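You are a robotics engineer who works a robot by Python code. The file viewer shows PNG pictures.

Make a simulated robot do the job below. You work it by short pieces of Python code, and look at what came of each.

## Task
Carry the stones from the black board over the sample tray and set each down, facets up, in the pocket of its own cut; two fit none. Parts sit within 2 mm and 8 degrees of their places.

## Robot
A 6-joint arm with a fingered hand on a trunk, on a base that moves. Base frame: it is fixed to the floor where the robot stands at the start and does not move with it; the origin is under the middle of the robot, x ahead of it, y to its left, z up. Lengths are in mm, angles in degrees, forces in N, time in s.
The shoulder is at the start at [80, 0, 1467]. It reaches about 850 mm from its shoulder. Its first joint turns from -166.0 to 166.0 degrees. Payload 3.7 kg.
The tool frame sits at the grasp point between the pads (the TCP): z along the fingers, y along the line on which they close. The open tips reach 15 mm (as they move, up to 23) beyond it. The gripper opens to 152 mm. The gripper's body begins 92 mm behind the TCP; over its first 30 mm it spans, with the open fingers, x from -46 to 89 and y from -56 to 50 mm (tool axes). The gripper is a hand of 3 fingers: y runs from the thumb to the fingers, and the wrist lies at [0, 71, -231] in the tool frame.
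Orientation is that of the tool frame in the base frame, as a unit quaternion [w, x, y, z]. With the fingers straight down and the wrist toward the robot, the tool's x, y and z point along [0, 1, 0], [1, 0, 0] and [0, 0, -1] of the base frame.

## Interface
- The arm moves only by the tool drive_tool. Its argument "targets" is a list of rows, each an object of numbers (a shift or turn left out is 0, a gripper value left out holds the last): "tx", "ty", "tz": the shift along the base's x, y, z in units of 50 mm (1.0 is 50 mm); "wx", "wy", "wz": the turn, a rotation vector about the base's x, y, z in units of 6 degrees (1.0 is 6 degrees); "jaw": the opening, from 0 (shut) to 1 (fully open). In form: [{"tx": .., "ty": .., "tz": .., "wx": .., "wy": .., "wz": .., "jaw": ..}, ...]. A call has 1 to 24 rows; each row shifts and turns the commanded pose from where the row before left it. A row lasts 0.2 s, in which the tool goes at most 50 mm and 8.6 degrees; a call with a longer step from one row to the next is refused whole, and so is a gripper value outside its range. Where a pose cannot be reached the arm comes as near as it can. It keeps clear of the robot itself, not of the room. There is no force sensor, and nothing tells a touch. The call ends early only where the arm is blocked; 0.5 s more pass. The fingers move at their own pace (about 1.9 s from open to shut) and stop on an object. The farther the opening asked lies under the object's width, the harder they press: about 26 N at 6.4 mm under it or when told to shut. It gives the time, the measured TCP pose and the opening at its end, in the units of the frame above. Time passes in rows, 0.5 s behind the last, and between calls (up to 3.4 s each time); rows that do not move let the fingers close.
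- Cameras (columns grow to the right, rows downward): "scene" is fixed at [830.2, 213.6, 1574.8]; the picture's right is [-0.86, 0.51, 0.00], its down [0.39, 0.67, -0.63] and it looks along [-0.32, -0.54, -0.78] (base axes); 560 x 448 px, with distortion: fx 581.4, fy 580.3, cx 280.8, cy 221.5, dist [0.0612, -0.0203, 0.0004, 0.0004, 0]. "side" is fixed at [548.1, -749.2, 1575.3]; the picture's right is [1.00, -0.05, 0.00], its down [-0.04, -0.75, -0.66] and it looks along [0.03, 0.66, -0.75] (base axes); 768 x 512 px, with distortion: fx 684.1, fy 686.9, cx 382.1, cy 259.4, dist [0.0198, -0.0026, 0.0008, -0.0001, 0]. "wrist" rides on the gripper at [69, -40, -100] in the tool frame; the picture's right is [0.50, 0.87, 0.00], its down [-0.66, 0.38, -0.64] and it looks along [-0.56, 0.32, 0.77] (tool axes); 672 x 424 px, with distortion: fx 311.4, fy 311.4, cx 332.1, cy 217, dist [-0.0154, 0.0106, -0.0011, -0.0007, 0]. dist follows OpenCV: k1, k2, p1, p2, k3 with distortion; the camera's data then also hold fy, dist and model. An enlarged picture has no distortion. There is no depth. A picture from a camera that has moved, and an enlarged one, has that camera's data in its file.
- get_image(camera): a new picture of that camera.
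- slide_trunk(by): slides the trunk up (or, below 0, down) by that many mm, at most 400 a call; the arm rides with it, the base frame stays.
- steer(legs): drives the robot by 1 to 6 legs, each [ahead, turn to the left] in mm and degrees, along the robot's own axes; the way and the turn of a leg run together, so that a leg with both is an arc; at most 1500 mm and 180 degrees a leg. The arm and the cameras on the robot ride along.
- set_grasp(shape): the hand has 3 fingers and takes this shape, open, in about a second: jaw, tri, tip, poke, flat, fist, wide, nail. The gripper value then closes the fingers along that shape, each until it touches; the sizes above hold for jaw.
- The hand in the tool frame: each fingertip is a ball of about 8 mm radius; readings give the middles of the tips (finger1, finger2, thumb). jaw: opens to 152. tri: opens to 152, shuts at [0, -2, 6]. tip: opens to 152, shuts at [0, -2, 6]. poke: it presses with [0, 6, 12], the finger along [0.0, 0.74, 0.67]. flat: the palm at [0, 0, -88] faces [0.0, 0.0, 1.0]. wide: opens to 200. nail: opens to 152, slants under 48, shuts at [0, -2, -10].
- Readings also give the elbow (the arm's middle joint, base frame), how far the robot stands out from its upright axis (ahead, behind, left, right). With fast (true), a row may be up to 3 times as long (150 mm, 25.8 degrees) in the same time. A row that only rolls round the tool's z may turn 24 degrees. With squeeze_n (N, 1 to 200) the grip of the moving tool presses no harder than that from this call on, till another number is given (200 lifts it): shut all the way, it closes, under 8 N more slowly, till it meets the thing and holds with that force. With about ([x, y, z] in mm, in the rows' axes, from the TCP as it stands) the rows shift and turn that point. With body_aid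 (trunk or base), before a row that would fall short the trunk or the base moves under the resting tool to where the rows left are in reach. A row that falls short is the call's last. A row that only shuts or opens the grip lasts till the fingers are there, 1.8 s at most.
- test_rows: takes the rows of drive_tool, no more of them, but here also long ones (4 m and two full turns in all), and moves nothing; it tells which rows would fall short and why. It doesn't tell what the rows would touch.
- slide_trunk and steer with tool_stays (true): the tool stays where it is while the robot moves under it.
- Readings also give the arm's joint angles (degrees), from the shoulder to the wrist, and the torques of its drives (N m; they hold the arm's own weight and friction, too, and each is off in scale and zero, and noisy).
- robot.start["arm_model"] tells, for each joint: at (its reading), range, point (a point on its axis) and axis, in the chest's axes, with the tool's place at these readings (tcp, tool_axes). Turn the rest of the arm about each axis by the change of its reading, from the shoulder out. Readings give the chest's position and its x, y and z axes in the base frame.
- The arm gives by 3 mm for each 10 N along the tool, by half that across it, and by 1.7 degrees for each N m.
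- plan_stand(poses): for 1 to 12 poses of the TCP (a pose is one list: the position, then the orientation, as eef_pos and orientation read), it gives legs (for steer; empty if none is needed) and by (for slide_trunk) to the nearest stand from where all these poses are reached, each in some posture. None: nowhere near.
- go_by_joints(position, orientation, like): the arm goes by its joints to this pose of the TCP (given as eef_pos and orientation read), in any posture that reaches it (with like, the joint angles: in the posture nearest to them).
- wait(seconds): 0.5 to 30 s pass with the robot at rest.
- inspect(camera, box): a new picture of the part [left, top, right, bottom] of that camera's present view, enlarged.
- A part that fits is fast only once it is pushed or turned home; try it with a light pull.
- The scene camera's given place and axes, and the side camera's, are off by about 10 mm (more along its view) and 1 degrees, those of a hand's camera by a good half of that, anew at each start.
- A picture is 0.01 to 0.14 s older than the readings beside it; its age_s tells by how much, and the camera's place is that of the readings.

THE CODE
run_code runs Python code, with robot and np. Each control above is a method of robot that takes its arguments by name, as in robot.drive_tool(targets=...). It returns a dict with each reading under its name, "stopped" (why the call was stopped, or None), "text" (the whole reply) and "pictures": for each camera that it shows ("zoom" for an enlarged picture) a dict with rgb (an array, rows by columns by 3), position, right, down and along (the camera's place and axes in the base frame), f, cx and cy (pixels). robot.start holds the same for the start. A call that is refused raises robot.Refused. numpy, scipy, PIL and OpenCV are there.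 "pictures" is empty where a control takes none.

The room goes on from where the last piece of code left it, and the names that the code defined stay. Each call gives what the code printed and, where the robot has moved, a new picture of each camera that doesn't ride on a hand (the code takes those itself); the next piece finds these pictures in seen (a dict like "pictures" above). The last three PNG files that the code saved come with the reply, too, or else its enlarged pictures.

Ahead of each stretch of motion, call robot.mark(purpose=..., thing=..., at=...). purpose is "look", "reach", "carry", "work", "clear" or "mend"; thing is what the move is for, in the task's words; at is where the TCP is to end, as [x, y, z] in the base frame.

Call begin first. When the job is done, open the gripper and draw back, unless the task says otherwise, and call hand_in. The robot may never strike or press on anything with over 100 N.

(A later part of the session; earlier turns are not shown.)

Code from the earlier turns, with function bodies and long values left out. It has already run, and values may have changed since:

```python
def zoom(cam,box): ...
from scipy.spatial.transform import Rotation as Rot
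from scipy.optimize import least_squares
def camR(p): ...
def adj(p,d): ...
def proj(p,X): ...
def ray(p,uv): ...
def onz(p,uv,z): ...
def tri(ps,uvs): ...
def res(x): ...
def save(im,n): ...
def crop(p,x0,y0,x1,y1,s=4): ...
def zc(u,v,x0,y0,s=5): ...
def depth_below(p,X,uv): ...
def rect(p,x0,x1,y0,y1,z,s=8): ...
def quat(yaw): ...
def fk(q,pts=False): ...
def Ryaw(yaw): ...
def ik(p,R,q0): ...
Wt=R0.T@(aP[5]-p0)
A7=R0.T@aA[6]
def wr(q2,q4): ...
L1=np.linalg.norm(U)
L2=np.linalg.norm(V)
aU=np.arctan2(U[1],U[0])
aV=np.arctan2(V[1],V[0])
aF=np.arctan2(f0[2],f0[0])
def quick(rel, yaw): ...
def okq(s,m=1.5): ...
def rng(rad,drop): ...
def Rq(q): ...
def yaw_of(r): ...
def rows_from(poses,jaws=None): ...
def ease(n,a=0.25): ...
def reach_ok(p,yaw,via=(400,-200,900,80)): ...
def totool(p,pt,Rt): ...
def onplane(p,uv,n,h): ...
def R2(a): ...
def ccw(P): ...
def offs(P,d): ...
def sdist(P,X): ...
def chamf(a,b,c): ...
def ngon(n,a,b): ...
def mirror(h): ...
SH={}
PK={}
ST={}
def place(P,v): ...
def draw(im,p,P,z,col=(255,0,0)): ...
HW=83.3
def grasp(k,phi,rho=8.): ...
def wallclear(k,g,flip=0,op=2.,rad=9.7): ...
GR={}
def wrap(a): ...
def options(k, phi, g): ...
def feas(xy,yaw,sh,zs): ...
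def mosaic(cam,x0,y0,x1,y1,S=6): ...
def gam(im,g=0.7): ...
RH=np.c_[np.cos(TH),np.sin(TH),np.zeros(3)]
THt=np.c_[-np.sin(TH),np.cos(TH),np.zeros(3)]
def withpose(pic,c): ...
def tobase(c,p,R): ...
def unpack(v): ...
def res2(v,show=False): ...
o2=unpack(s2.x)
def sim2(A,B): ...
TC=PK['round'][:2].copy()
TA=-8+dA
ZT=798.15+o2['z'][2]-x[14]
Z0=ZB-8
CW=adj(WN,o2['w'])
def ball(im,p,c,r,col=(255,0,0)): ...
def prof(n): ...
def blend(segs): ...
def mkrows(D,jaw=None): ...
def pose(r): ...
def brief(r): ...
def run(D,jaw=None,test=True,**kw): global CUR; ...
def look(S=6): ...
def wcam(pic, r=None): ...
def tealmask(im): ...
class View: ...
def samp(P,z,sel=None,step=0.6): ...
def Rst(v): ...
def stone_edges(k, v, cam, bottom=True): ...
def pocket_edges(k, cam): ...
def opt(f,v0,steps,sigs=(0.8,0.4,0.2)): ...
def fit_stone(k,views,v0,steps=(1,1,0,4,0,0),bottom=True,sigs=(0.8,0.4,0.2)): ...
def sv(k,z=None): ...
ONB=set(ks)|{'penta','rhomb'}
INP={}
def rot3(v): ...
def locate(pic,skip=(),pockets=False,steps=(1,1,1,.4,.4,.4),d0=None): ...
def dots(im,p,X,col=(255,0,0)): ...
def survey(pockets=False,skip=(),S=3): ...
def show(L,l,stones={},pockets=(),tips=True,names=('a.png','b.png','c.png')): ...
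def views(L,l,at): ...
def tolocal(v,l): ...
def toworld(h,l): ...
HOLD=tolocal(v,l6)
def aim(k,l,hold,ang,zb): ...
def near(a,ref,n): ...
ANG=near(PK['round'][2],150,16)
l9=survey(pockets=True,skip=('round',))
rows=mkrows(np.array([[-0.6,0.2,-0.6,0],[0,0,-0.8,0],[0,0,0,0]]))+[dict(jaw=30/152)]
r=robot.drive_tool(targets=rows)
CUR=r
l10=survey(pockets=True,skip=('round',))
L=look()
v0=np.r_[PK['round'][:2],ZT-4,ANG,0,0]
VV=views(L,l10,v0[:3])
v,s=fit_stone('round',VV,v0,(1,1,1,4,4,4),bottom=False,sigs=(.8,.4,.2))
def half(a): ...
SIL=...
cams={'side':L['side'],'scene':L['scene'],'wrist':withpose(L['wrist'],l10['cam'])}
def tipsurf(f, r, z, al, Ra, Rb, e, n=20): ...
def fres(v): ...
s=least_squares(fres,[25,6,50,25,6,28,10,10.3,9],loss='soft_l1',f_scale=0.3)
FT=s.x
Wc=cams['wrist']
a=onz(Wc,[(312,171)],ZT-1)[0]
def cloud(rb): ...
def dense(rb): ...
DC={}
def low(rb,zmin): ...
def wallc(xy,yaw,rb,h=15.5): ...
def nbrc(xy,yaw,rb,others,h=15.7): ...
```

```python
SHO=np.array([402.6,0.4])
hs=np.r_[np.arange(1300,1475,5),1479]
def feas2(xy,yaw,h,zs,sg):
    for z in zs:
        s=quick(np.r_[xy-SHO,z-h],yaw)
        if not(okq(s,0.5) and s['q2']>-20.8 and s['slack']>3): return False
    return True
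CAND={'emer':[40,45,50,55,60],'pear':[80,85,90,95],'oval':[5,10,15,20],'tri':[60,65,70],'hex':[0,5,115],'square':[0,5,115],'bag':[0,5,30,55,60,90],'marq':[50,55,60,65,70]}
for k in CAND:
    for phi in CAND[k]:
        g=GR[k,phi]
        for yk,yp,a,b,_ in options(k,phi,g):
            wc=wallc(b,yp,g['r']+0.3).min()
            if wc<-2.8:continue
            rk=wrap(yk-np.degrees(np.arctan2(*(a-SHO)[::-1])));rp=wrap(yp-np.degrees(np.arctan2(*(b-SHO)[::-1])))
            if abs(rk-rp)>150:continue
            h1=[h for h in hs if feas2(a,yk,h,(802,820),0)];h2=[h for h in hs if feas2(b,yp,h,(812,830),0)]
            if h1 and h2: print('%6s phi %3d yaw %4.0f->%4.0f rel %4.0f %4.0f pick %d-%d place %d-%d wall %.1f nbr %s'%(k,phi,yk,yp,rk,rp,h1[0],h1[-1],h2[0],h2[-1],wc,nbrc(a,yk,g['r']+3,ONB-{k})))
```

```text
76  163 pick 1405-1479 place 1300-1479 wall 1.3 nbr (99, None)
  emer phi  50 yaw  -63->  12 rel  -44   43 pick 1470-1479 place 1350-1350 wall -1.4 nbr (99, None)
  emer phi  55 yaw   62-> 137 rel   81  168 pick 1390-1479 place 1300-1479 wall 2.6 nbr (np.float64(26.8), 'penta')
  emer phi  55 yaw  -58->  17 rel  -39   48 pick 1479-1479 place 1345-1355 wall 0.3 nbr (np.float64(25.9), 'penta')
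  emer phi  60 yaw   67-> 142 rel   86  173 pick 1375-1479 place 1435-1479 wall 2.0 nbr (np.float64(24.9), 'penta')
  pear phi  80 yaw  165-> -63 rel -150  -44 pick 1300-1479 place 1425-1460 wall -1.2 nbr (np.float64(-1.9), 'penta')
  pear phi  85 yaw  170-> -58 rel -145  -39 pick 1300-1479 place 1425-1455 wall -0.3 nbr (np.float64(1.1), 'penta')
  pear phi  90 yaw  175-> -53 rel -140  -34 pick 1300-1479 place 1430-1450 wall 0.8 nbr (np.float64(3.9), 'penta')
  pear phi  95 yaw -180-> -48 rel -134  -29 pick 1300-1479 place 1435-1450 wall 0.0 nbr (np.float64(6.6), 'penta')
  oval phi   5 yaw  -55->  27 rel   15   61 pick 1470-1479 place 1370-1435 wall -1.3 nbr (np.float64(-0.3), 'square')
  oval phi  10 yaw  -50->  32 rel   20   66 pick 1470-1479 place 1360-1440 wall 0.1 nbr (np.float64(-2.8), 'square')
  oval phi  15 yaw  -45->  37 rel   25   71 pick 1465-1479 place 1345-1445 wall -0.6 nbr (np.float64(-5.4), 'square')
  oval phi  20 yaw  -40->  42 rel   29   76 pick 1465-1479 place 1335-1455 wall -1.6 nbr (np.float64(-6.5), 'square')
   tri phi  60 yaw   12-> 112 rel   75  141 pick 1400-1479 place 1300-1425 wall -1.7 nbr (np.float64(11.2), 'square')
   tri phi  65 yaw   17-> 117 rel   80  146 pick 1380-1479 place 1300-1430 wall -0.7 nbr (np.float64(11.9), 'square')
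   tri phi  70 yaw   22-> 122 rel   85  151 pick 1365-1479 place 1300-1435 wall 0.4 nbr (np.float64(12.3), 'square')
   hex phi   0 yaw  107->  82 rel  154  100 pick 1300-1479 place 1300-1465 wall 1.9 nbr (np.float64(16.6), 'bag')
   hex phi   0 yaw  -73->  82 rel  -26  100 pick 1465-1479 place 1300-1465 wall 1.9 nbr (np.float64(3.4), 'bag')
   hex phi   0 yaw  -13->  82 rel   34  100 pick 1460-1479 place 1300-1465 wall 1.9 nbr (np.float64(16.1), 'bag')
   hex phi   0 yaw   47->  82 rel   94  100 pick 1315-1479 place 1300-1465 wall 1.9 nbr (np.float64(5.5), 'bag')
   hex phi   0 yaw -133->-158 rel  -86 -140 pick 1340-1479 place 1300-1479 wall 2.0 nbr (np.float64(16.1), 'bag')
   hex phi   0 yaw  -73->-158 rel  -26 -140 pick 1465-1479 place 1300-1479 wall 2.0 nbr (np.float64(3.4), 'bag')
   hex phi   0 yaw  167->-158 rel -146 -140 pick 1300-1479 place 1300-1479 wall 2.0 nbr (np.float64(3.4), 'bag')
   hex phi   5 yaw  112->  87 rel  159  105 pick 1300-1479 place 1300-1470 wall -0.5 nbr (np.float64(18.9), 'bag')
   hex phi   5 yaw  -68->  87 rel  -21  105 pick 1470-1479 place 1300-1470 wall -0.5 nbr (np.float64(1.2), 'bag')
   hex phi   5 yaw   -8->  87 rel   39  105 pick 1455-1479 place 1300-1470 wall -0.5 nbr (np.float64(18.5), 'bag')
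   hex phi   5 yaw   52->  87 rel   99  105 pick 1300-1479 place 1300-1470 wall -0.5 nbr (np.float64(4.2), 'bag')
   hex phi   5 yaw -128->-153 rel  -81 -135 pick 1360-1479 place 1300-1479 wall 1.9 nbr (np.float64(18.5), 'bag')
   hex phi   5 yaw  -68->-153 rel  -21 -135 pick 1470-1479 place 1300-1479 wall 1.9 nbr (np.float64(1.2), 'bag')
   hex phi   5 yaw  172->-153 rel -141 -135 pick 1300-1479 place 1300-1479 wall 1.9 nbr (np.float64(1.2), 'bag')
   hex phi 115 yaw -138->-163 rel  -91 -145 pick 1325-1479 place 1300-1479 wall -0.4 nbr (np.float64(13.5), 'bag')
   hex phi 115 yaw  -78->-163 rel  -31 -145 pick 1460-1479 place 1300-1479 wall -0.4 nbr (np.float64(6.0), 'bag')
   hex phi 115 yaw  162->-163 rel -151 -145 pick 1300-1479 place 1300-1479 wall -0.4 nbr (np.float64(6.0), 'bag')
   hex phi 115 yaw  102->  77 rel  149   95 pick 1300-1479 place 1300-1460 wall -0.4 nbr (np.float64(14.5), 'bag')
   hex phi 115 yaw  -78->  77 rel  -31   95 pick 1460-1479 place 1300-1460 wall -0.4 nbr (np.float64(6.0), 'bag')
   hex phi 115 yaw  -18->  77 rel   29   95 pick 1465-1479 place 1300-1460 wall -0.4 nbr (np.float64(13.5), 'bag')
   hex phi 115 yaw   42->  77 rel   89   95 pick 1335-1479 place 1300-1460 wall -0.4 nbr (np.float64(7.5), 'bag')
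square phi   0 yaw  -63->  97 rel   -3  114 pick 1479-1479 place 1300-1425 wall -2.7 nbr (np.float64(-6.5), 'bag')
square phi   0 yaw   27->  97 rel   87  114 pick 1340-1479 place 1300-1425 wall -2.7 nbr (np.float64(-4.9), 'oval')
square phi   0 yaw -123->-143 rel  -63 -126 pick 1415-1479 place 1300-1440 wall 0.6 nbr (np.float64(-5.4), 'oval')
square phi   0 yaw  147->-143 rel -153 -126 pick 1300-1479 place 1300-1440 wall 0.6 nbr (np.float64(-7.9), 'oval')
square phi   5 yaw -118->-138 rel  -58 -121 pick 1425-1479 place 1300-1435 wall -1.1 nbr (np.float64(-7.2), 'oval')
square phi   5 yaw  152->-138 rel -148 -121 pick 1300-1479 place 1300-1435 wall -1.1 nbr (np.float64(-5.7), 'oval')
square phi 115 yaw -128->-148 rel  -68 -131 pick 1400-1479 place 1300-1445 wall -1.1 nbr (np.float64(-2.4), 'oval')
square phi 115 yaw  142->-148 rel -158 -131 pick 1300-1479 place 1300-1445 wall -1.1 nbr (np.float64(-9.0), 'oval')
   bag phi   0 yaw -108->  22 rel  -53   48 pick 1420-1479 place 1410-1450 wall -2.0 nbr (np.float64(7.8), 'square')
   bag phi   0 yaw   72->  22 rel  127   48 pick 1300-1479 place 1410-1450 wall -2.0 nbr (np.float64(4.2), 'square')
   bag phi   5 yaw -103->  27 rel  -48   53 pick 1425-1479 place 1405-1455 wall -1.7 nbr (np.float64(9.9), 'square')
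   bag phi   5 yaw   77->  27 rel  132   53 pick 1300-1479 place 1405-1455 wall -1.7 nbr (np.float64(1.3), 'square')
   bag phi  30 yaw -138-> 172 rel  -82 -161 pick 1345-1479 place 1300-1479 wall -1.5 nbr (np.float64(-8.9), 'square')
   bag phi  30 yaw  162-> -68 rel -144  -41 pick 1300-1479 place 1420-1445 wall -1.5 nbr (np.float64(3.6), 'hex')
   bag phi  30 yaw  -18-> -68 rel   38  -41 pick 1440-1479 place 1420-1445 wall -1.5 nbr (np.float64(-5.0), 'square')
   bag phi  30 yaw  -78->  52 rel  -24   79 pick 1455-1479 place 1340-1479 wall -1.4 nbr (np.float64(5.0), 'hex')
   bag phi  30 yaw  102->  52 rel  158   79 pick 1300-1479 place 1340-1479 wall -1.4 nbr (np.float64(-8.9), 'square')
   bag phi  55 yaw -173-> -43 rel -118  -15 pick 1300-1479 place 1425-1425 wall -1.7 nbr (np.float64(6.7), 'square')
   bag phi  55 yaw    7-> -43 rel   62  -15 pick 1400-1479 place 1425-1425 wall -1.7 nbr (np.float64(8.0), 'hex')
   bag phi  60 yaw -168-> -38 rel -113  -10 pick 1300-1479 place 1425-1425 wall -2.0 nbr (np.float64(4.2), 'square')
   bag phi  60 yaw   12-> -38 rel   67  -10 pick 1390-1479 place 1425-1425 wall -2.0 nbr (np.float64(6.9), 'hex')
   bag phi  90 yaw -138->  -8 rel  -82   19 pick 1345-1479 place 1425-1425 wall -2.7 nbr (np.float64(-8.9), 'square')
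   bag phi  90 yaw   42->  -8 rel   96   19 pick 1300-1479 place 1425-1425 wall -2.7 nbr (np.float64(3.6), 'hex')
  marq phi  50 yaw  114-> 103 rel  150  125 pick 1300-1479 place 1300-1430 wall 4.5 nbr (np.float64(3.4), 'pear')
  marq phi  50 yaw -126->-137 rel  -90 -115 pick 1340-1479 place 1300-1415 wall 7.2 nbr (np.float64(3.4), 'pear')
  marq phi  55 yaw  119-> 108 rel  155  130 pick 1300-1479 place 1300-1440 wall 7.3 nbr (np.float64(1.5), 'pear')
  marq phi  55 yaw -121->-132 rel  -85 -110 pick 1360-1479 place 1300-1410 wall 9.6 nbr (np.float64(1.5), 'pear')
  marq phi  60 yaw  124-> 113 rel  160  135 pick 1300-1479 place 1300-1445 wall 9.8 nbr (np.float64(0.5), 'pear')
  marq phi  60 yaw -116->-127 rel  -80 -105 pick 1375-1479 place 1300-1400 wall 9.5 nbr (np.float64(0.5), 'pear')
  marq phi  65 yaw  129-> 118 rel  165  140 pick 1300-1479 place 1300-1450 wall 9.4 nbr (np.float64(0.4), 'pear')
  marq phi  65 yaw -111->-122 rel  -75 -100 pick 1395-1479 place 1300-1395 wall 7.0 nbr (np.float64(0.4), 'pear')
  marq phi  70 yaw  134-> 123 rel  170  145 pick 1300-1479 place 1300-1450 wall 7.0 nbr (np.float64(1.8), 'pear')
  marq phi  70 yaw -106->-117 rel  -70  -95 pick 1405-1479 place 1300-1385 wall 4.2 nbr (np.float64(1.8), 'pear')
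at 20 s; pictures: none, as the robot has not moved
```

```python
def plan(k,phi,yk_ref,yp_ref):
    g=grasp(k,phi);o=min(options(k,phi,g),key=lambda o:abs(wrap(o[0]-yk_ref))+abs(wrap(o[1]-yp_ref)))
    P=dict(k=k,g=g,yk=o[0],yp=o[1],a=o[2],b=o[3],ang=o[4]);
    print(k,'phi',phi,'yaw %.1f -> %.1f'%(o[0],o[1]),o[2],o[3],'r %.1f'%g['r'],'fr',round(g['fr']),'ang',g['ang'].round(0),'wall held',wallc(o[3],o[1],g['r']-2.7),'open',wallc(o[3],o[1],g['r']+.3),'nbr',[nbrc(o[2],o[0],g['r']+e,ONB-{k}) for e in (2,3)])
    return P
for phi in (86,88,90,91,92,94):
    P=plan('pear',phi,-66,67)
for H in (1467.9,1479):
    for z in (802.5,810,815,820,830):
        s=quick(np.r_[P['a']-SHO,z-H],-65);s2_=quick(np.r_[P['b']-SHO,z+10-H],68);print(H,z,round(s['q6'],1),'| place',round(s2_['q6'],1),round(s2_['slack'],1))
for phi in (4,6,8,10): plan('oval',phi,-54,28)
```

```text
pear phi 86 yaw -68.9 -> 63.2 [ 566.6  -165.21] [ 762.85 -122.46] r 19.0 fr 7 ang [ -3.   8. -18.] wall held [-1.37 13.81 11.21] open [-3.64 13.24 10.24] nbr [(np.float64(2.1), 'penta'), (np.float64(1.9), 'penta')]
pear phi 88 yaw -66.9 -> 65.2 [ 566.54 -165.4 ] [ 763.03 -122.37] r 19.1 fr 11 ang [ -5.   6. -19.] wall held [-0.91 12.84 12.06] open [-3.1  12.17 11.19] nbr [(np.float64(3.2), 'penta'), (np.float64(3.0), 'penta')]
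pear phi 90 yaw -64.9 -> 67.2 [ 566.48 -165.6 ] [ 763.21 -122.28] r 19.1 fr 14 ang [ -7.   4. -21.] wall held [-0.33 11.9  12.93] open [-2.45 11.12 12.15] nbr [(np.float64(4.2), 'penta'), (np.float64(4.1), 'penta')]
pear phi 91 yaw -63.9 -> 68.2 [ 566.46 -165.7 ] [ 763.3  -122.24] r 19.2 fr 16 ang [ -8.   3. -22.] wall held [-0.21 11.4  13.33] open [-2.37 10.58 12.6 ] nbr [(np.float64(4.8), 'penta'), (np.float64(4.5), 'penta')]
pear phi 92 yaw -62.9 -> 69.2 [ 566.43 -165.8 ] [ 763.4  -122.19] r 19.2 fr 18 ang [ -9.   2. -23.] wall held [-0.46 10.94 13.75] open [-2.66 10.06 13.08] nbr [(np.float64(5.2), 'penta'), (np.float64(5.0), 'marq')]
pear phi 94 yaw -60.9 -> 71.2 [ 566.37 -166.  ] [ 763.59 -122.1 ] r 19.4 fr 20 ang [-11.   2. -25.] wall held [-1.1   9.94 14.59] open [-3.36  8.96 14.01] nbr [(np.float64(4.8), 'marq'), (np.float64(4.1), 'marq')]
1467.9 802.5 -114.9 | place -83.7 29.3
1467.9 810 -116.7 | place -85.6 34.8
1467.9 815 -117.9 | place -86.7 38.4
1467.9 820 -119.1 | place -87.9 42.0
1467.9 830 -121.4 | place -90.1 49.2
1479 802.5 -112.1 | place -80.7 21.1
1479 810 -114.0 | place -82.8 26.6
1479 815 -115.2 | place -84.1 30.3
1479 820 -116.4 | place -85.3 34.0
1479 830 -118.8 | place -87.6 41.2
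oval phi 4 yaw -55.8 -> 26.2 [ 508.36 -283.29] [ 749.14 -233.31] r 20.3 fr 8 ang [  9. -12.  18.] wall held [17.78  5.07  0.83] open [17.57  3.76 -1.65] nbr [(np.float64(0.8), 'square'), (np.float64(0.2), 'square')]
oval phi 6 yaw -53.8 -> 28.2 [ 508.56 -283.27] [ 749.15 -233.11] r 20.2 fr 8 ang [ 10. -11.  16.] wall held [16.94  6.2   1.35] open [16.62  4.98 -1.07] nbr [(np.float64(-0.1), 'square'), (np.float64(-0.8), 'square')]
oval phi 8 yaw -51.8 -> 30.2 [ 508.75 -283.26] [ 749.16 -232.92] r 20.1 fr 5 ang [  8. -13.  14.] wall held [16.11  7.3   1.9 ] open [15.69  6.18 -0.46] nbr [(np.float64(-1.1), 'square'), (np.float64(-1.7), 'square')]
oval phi 10 yaw -49.8 -> 32.2 [ 508.94 -283.24] [ 749.17 -232.73] r 20.1 fr 1 ang [  6. -15.  12.] wall held [15.29  8.39  2.4 ] open [14.77  7.36  0.1 ] nbr [(np.float64(-2.1), 'square'), (np.float64(-2.8), 'square')]
at 20 s; pictures: none, as the robot has not moved
```

```python
def quickR(rel,R):
    w=rel+R@Wt;d=np.hypot(w[0],w[1]);az=np.arctan2(w[1],w[0]);D=np.hypot(d,w[2])
    if D>L1+L2-0.5: return dict(q2=0,q4=0,q6=-90,q7=0,slack=L1+L2-D)
    b=np.arccos((D*D-L1*L1-L2*L2)/(2*L1*L2)); a1=np.arctan2(w[2],d)-np.arctan2(L2*np.sin(b),L1+L2*np.cos(b))
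    q2=a1-aU;q4=b-(aV-aU);pf=aF+q2+q4
    f=np.array([np.cos(pf)*np.cos(az),np.cos(pf)*np.sin(az),np.sin(pf)]);a7=R@A7
    n=np.cross(f,a7);n/=np.linalg.norm(n)
    return dict(q2=np.degrees(q2),q4=np.degrees(q4),q6=-np.degrees(np.arccos(f@a7)),q7=np.degrees(np.arctan2(n@np.cross(a7,R[:,0]),n@R[:,0])),slack=L1+L2-D)
def Rlean(p,yaw,lean):
    u=np.r_[p[:2]-SHO,0];u/=np.linalg.norm(u);return Rot.from_rotvec(np.cross([0,0,-1.],u)*np.radians(lean)).as_matrix()@Ryaw(yaw)
LEAN=0.;HH=1467.9
def build(T0,D,lean=None,jaw=None,H=None,pr_=True):
    H=H or HH;P=np.vstack([T0,T0+np.cumsum(D,0)]);ln=np.r_[LEAN,np.zeros(len(D)) if lean is None else lean]
    Rs=[Rlean(p,p[3],l) for p,l in zip(P,ln)];rows=[];S=[]
    for i in range(len(D)):
        w=np.degrees(Rot.from_matrix(Rs[i+1]@Rs[i].T).as_rotvec());assert np.linalg.norm(w)<8.58 and np.linalg.norm(D[i,:3])<50,(i,w,D[i])
        rows.append(dict(zip(('tx','ty','tz','wx','wy','wz'),[float(a) for a in np.r_[D[i,:3]/50,w/6]])))
        s=quickR(P[i+1,:3]-np.r_[SHO,H],Rs[i+1]);S.append([s['q6'],s['q7'],s['q2'],s['slack']])
    for i,w in (jaw or {}).items(): rows[i]['jaw']=float(w/152)
    S=np.array(S)
    if pr_: print(np.c_[P[1:],ln[1:],S].round(1))
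    else: print('q6 min %.1f q7 %.0f..%.0f q2 min %.1f slack min %.1f'%(S[:,0].min(),S[:,1].min(),S[:,1].max(),S[:,2].min(),S[:,3].min()))
    return rows
def go(rows,lean_end=0.,**kw):
    global CUR,LEAN
    t=robot.test_rows(targets=rows)['text']
    if not t.startswith('every row'): print(t);raise RuntimeError('unreachable')
    CUR=robot.drive_tool(targets=rows,**kw);LEAN=lean_end;brief(CUR);return CUR
def T4(l): return np.r_[l['p'],l['yaw']]
P=plan('pear',91,-64,68)
T0=T4(l10)+[0,0,11.3,0];G=np.r_[P['a'],819,P['yk']];d=G-T0
D=blend([(0,3,[0,0,14,0]),(0,22,[0,0,0,d[3]]),(0,20,d*[1,1,0,0]),(12,10,[0,0,d[2]-14,0])])
ln=np.interp(np.arange(22),[0,10,16,18,21],[0,0,3.2,3.6,2.6])
rows=build(T0,D,ln,{3:2*(P['g']['r']+3-8)},H=1479.2)
```

```text
pear phi 91 yaw -63.9 -> 68.2 [ 566.46 -165.7 ] [ 763.3  -122.24] r 19.2 fr 16 ang [ -8.   3. -22.] wall held [-0.21 11.4  13.33] open [-2.37 10.58 12.6 ] nbr [(np.float64(4.8), 'penta'), (np.float64(4.5), 'penta')]
[[ 805.8 -184.2  826.9   98.8    0.   -57.7   94.5   25.5   19.7]
 [ 795.3 -183.4  834.4   92.4    0.   -64.2   91.9   23.6   27.1]
 [ 782.  -182.3  837.7   84.2    0.   -70.7   86.9   22.3   31.8]
 [ 768.6 -181.3  837.7   76.     0.   -76.2   81.3   21.5   34. ]
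 [ 755.2 -180.3  837.7   67.8    0.   -81.4   75.9   20.8   36.1]
 [ 741.8 -179.2  837.7   59.7    0.   -86.4   70.6   20.1   38.3]
 [ 728.4 -178.2  837.7   51.5    0.   -91.1   65.3   19.3   40.6]
 [ 715.1 -177.2  837.7   43.3    0.   -95.5   60.1   18.4   43.2]
 [ 701.7 -176.1  837.7   35.1    0.   -99.7   54.8   17.5   46.1]
 [ 688.3 -175.1  837.7   26.9    0.  -103.5   49.4   16.5   49.3]
 [ 674.9 -174.1  837.7   18.8    0.  -107.1   44.    15.3   53. ]
 [ 661.6 -173.   837.7   10.6    0.5 -110.1   38.3   13.6   58.8]
 [ 648.2 -172.   836.9    2.4    1.1 -112.5   32.5   11.8   64.5]
 [ 634.8 -171.   835.1   -5.8    1.6 -114.3   26.6   10.    69.9]
 [ 621.4 -169.9  832.9  -13.9    2.1 -115.5   20.6    8.2   75.2]
 [ 608.  -168.9  830.6  -22.1    2.7 -116.3   14.8    6.2   80.7]
 [ 594.7 -167.9  828.3  -30.3    3.2 -116.6    9.2    4.3   86.4]
 [ 581.3 -166.8  826.1  -38.5    3.4 -116.7    3.8    2.5   91. ]
 [ 570.8 -166.   823.8  -46.7    3.6 -116.3   -1.6    1.    94.4]
 [ 566.5 -165.7  821.5  -54.8    3.3 -115.8   -7.7    0.7   93.7]
 [ 566.5 -165.7  819.7  -61.2    2.9 -115.1  -12.9    0.9   91.9]
 [ 566.5 -165.7  819.   -63.9    2.6 -114.8  -15.     1.    90.6]]
at 20 s; pictures: none, as the robot has not moved
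```

```python
D=blend([(0,3,[0,0,14,0]),(0,22,[0,0,0,d[3]]),(0,20,d*[1,1,0,0]),(10,12,[0,0,d[2]-14,0])])
ln=np.interp(np.arange(22),[0,9,15,18,21],[0,0,4.8,5,3.6])
rows=build(T0,D,ln,{3:2*(P['g']['r']+3-8)},H=1479.2,pr_=False)
robot.mark(purpose='clear',thing='round blue stone',at=[float(a) for a in T0[:3]])
CUR=robot.slide_trunk(by=11.3);brief(CUR);HH=1479.2;print(CUR['trunk travel left (down, up)'])
robot.mark(purpose='reach',thing='white pear stone',at=[float(P['a'][0]),float(P['a'][1]),803.])
r=go(rows,3.6)
l=survey(skip=('pear',));L=look()
VV=views(L,l,sv('pear')[:3]);v,s=fit_stone('pear',VV,sv('pear'));print(v,s,ST['pear'],G)
show(L,l,{k:sv(k) for k in ONB})
```

```text
q6 min -115.3 q7 -15..94 q2 min -0.2 slack min 19.7
t 20.8 pose [ 810.2  -184.7   824.    101.36] tilt [0.11 0.01] grip 29.1 [[20.2, 12.7, 5.9], [-19.8, 12.4, 6.4], [0.5, -22.5, 6.2]] chest [323.1, -0.6, 1477.0] q [16.5, 25.9, 0.0, 41.9, -43.6, -55.4, -96.0] stopped None
[-839.0, 1.0]
t 25.5 pose [ 564.6  -167.3   818.2   -64.13] tilt [ 2.39 -2.74] grip 28.0 [[20.2, 12.7, 5.9], [-19.9, 11.6, 6.4], [-0.2, -21.6, 5.4]] chest [323.1, -0.5, 1476.9] q [50.1, 0.3, 0.0, 79.0, 10.0, -114.5, 14.8] stopped None
locate: tcp [ 565.68 -167.24  818.19] yaw -63.98 tilt [ 2.44 -2.69] corr [ 0.07  0.31  0.74  0.02 -0.16  0.11] n 927 q 0.69
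[ 567.92 -166.4   787.15  -94.86    0.      0.  ] 295.1615695474202 [ 567.85 -166.47  -94.91] [ 566.46 -165.7   819.    -63.91]
at 26 s; pictures: scene, side, a.png, b.png, c.png
```

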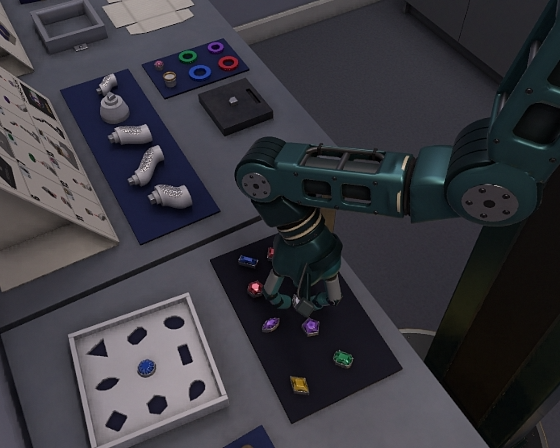

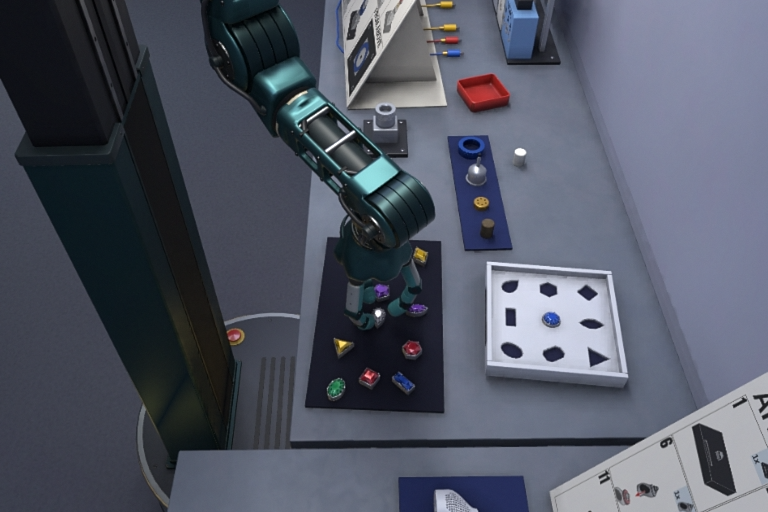

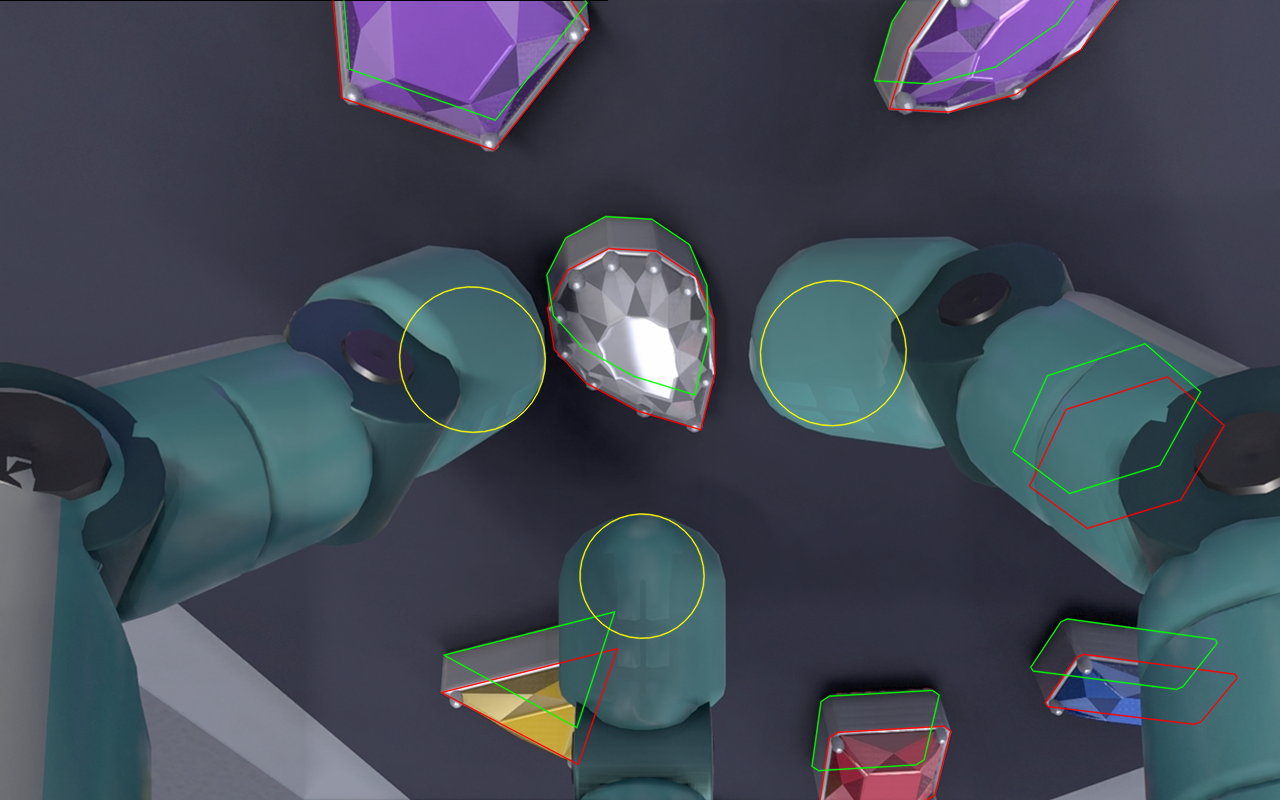

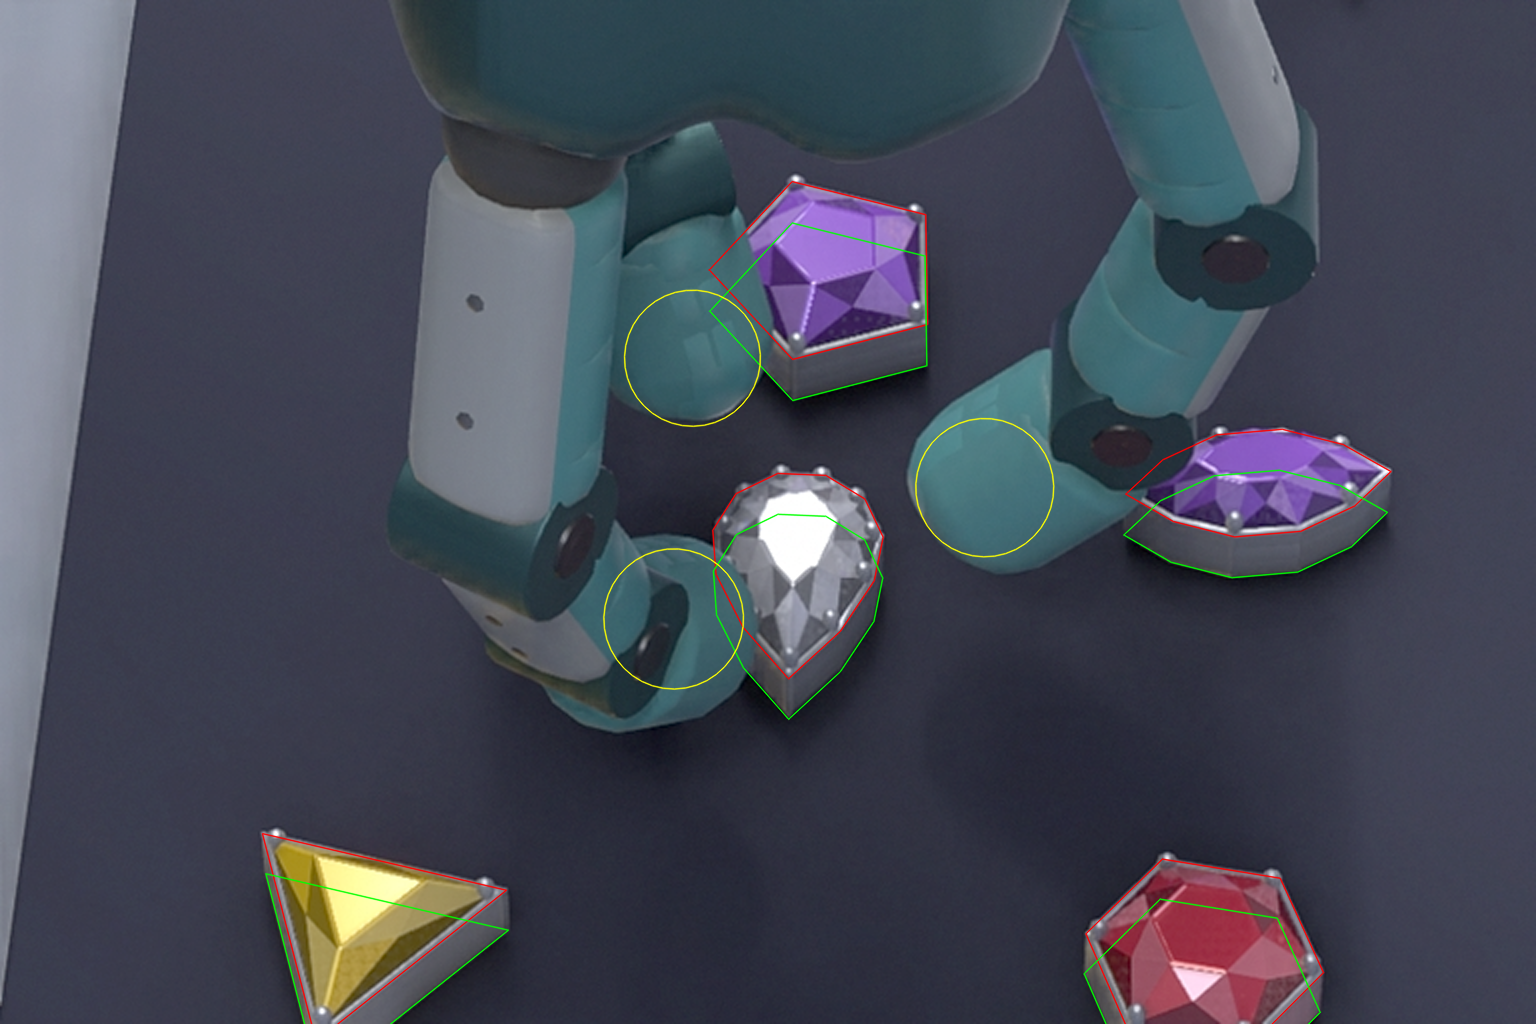

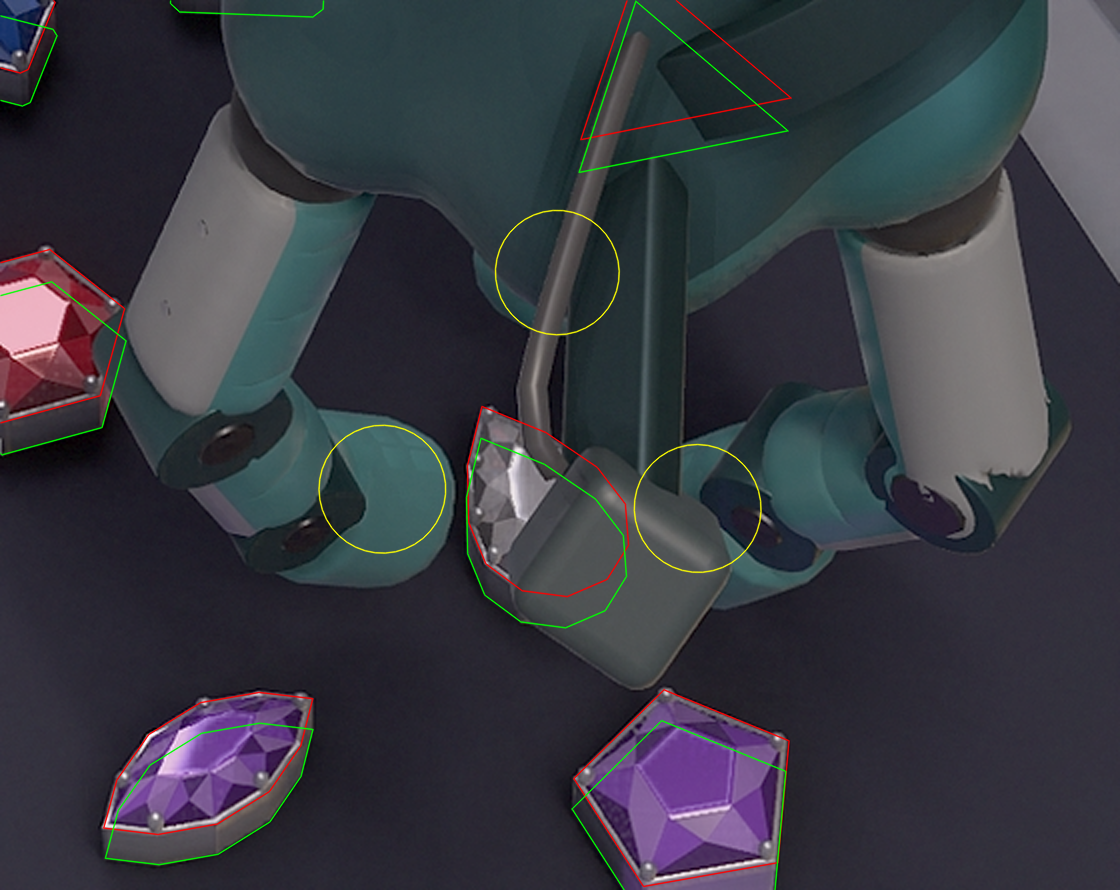

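```python
def pick(P,l,h=15.9,n=4,sq=5):
    global L,HOLD,lg
    k=P['k'];G=np.r_[P['a'],Z0+h,P['yk']];T0=T4(l);d=G-T0;d[3]=wrap(d[3]);print('down',d)
    D=blend([(0,2,d*[1,1,0,1]),(0,n,d*[0,0,1,0])]);ln=LEAN*(1-np.cumsum(prof(n)));ln[-1]=0
    rows=build(T0,D,ln,pr_=False)+[dict(tx=0.),dict(jaw=0.)]
    go(rows,0.,squeeze_n=sq)
    lg=survey(skip=(k,));L=look()
    VV=views(L,lg,sv(k)[:3]);v,s=fit_stone(k,VV,sv(k),sigs=(1.2,.8,.4,.2));print('asked',G,'stone',v,'moved',v[[0,1,3]]-ST[k],s)
    HOLD=tolocal(v,lg);print('hold',HOLD['p']);show(L,lg,{k:v},tips=False);return v
v=pick(P,l)
```

```text
down [  0.78   1.54 -15.14   0.06]
q6 min -113.8 q7 -15..-15 q2 min 0.9 slack min 69.2
t 27.9 pose [ 566.4  -165.6   805.6   -63.87] tilt [ 0.14 -0.09] grip 15.4 [[11.0, 7.0, 5.0], [-10.9, 6.7, 4.5], [0.3, -12.7, 4.3]] chest [322.9, -0.4, 1476.9] q [49.6, 3.7, 0.0, 71.1, 10.1, -113.4, 15.1] stopped None
locate: tcp [ 566.82 -165.48  805.71] yaw -63.86 tilt [ 0.22 -0.19] corr [-0.01 -0.68  1.53  0.   -0.15  0.06] n 853 q 0.66
asked [ 566.46 -165.7   803.05  -63.91] stone [ 565.05 -168.55  787.15  -62.48    0.      0.  ] moved [-2.79 -2.08 32.44] 52.04158269023479
hold [-2.98  1.89 18.56]
at 28 s; pictures: scene, side, a.png, b.png, c.png
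```

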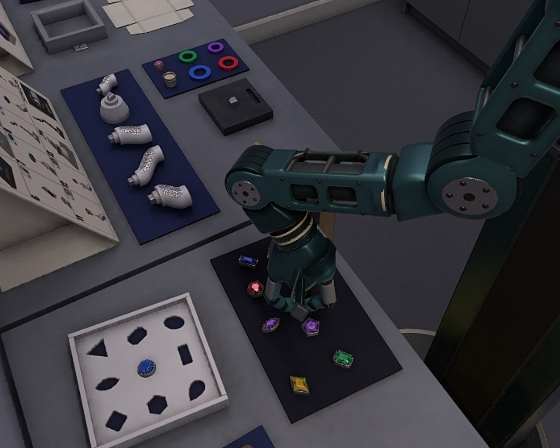

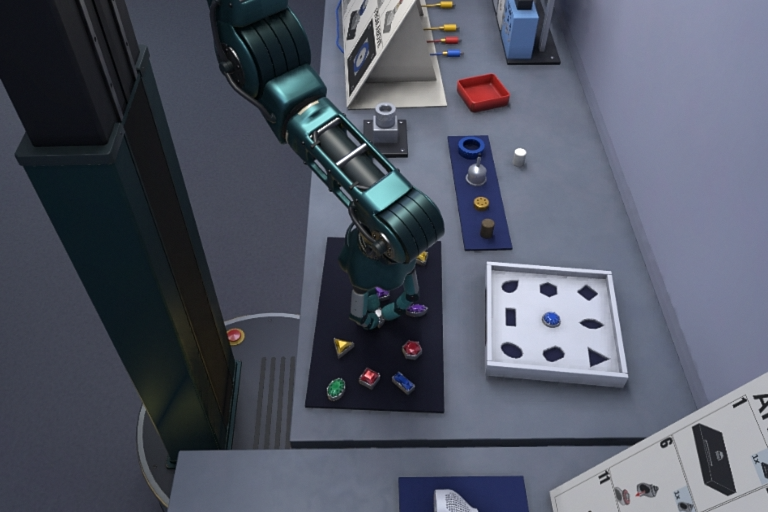

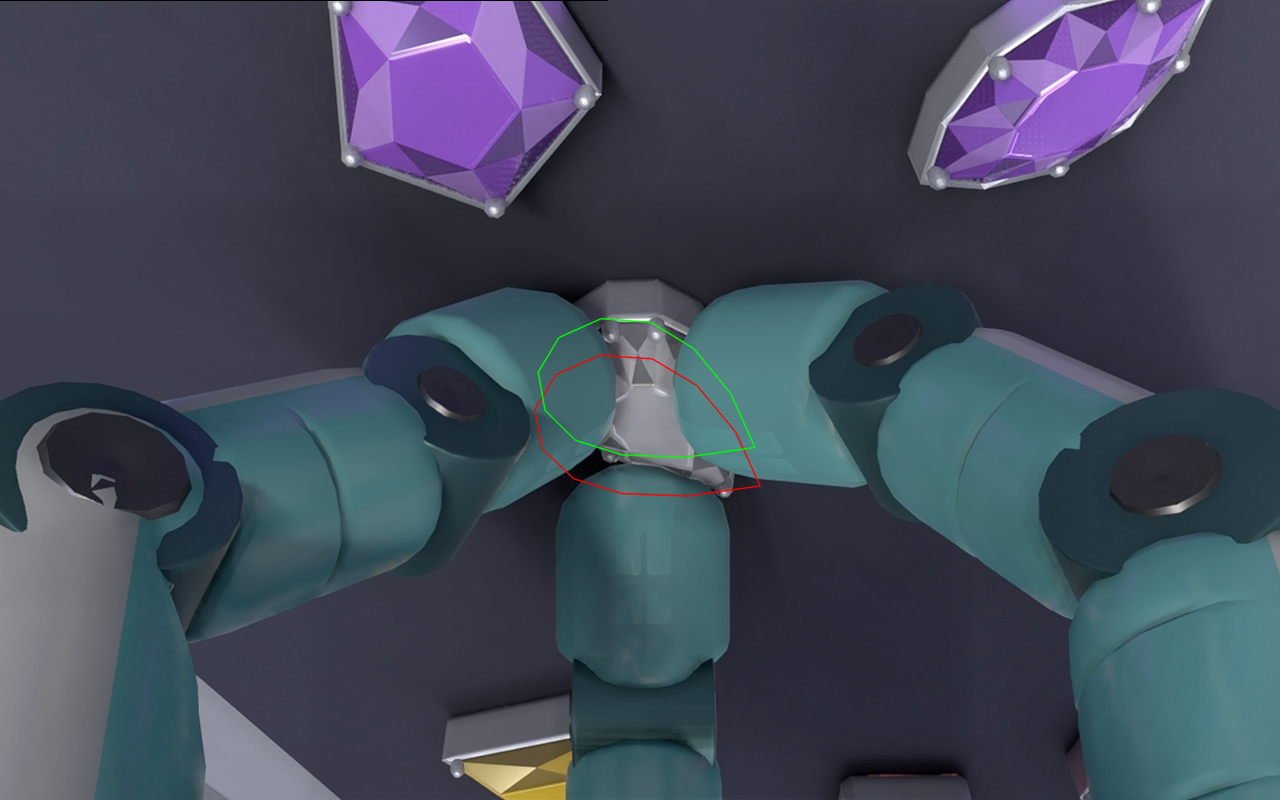

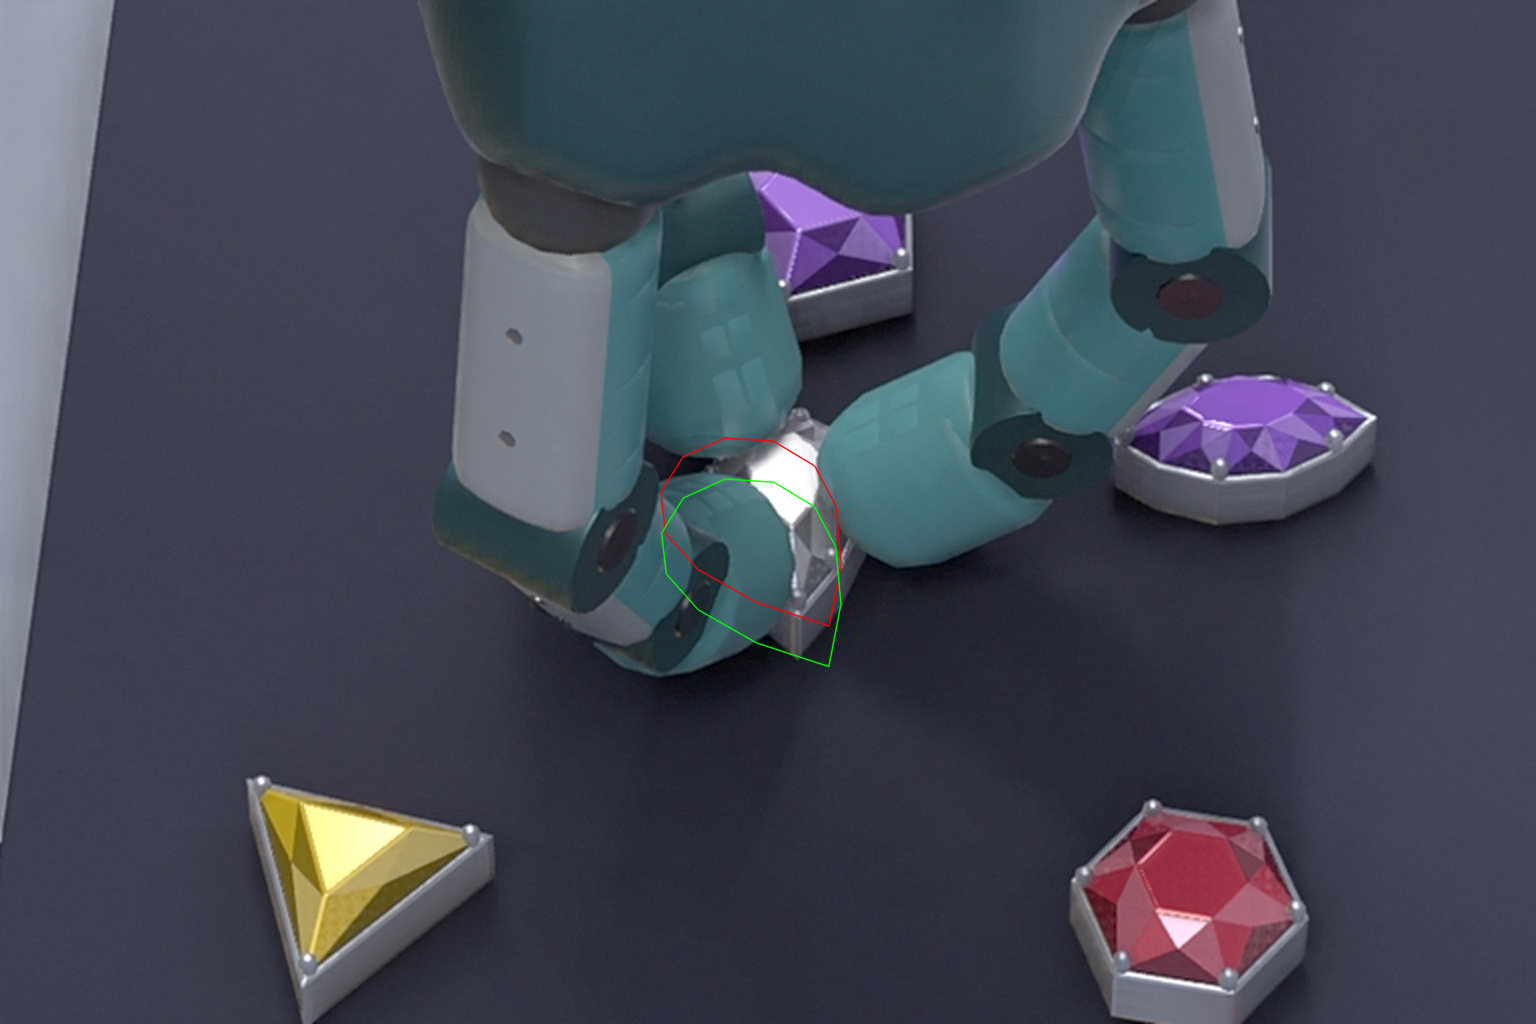

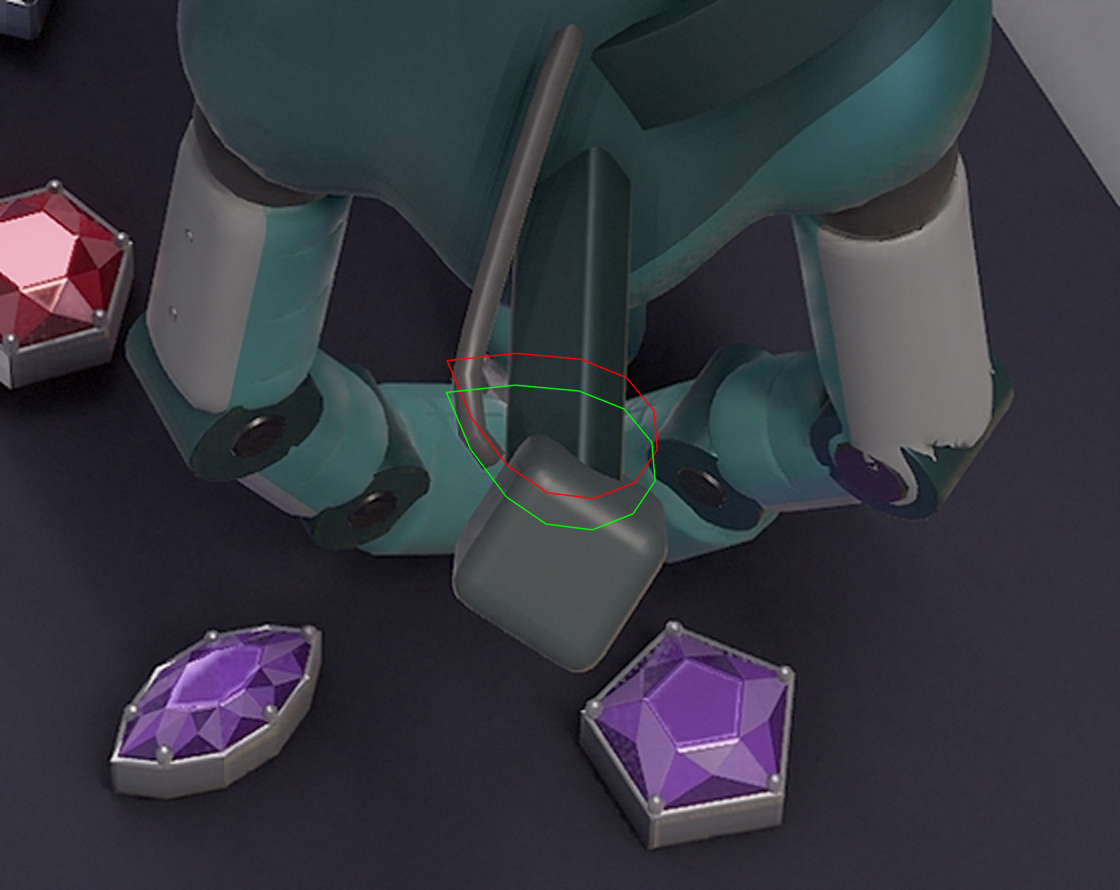

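```python
robot.mark(purpose='mend',thing='white pear stone, grip too high',at=[float(P['a'][0]),float(P['a'][1]),801.7])
CUR=robot.drive_tool(targets=[dict(jaw=28/152),dict(tz=-0.8/50),dict(tz=-0.6/50)]);brief(CUR);print(CUR['joint torques'])
l=survey(skip=('pear',));L=look()
VV=views(L,l,sv('pear')[:3]);v,s=fit_stone('pear',VV,sv('pear'),sigs=(1.2,.8,.4,.2));print(v,s,ST['pear'],'h',l['p'][2]-Z0)
show(L,l,{'pear':v})
```

```text
t 29.0 pose [ 566.4  -165.1   802.9   -63.87] tilt [0. 0.] grip 28.7 [[20.2, 12.1, 5.6], [-20.6, 11.0, 6.1], [0.0, -23.0, 7.1]] chest [323.3, -0.6, 1476.8] q [49.6, 3.8, 0.0, 70.4, 10.0, -112.9, 15.0] stopped None
[-1.33, 10.29, 0.64, 3.74, 0.45, -0.39, -0.16]
locate: tcp [ 566.61 -165.01  803.22] yaw -63.85 tilt [ 0.18 -0.1 ] corr [-1.42  0.35  1.97  0.07 -0.13  0.05] n 967 q 0.65
[ 568.6  -165.71  787.15  -87.26    0.      0.  ] 306.64905304425326 [ 567.85 -166.47  -94.91] h 16.0665838400314
at 29 s; pictures: scene, side, a.png, b.png, c.png
```

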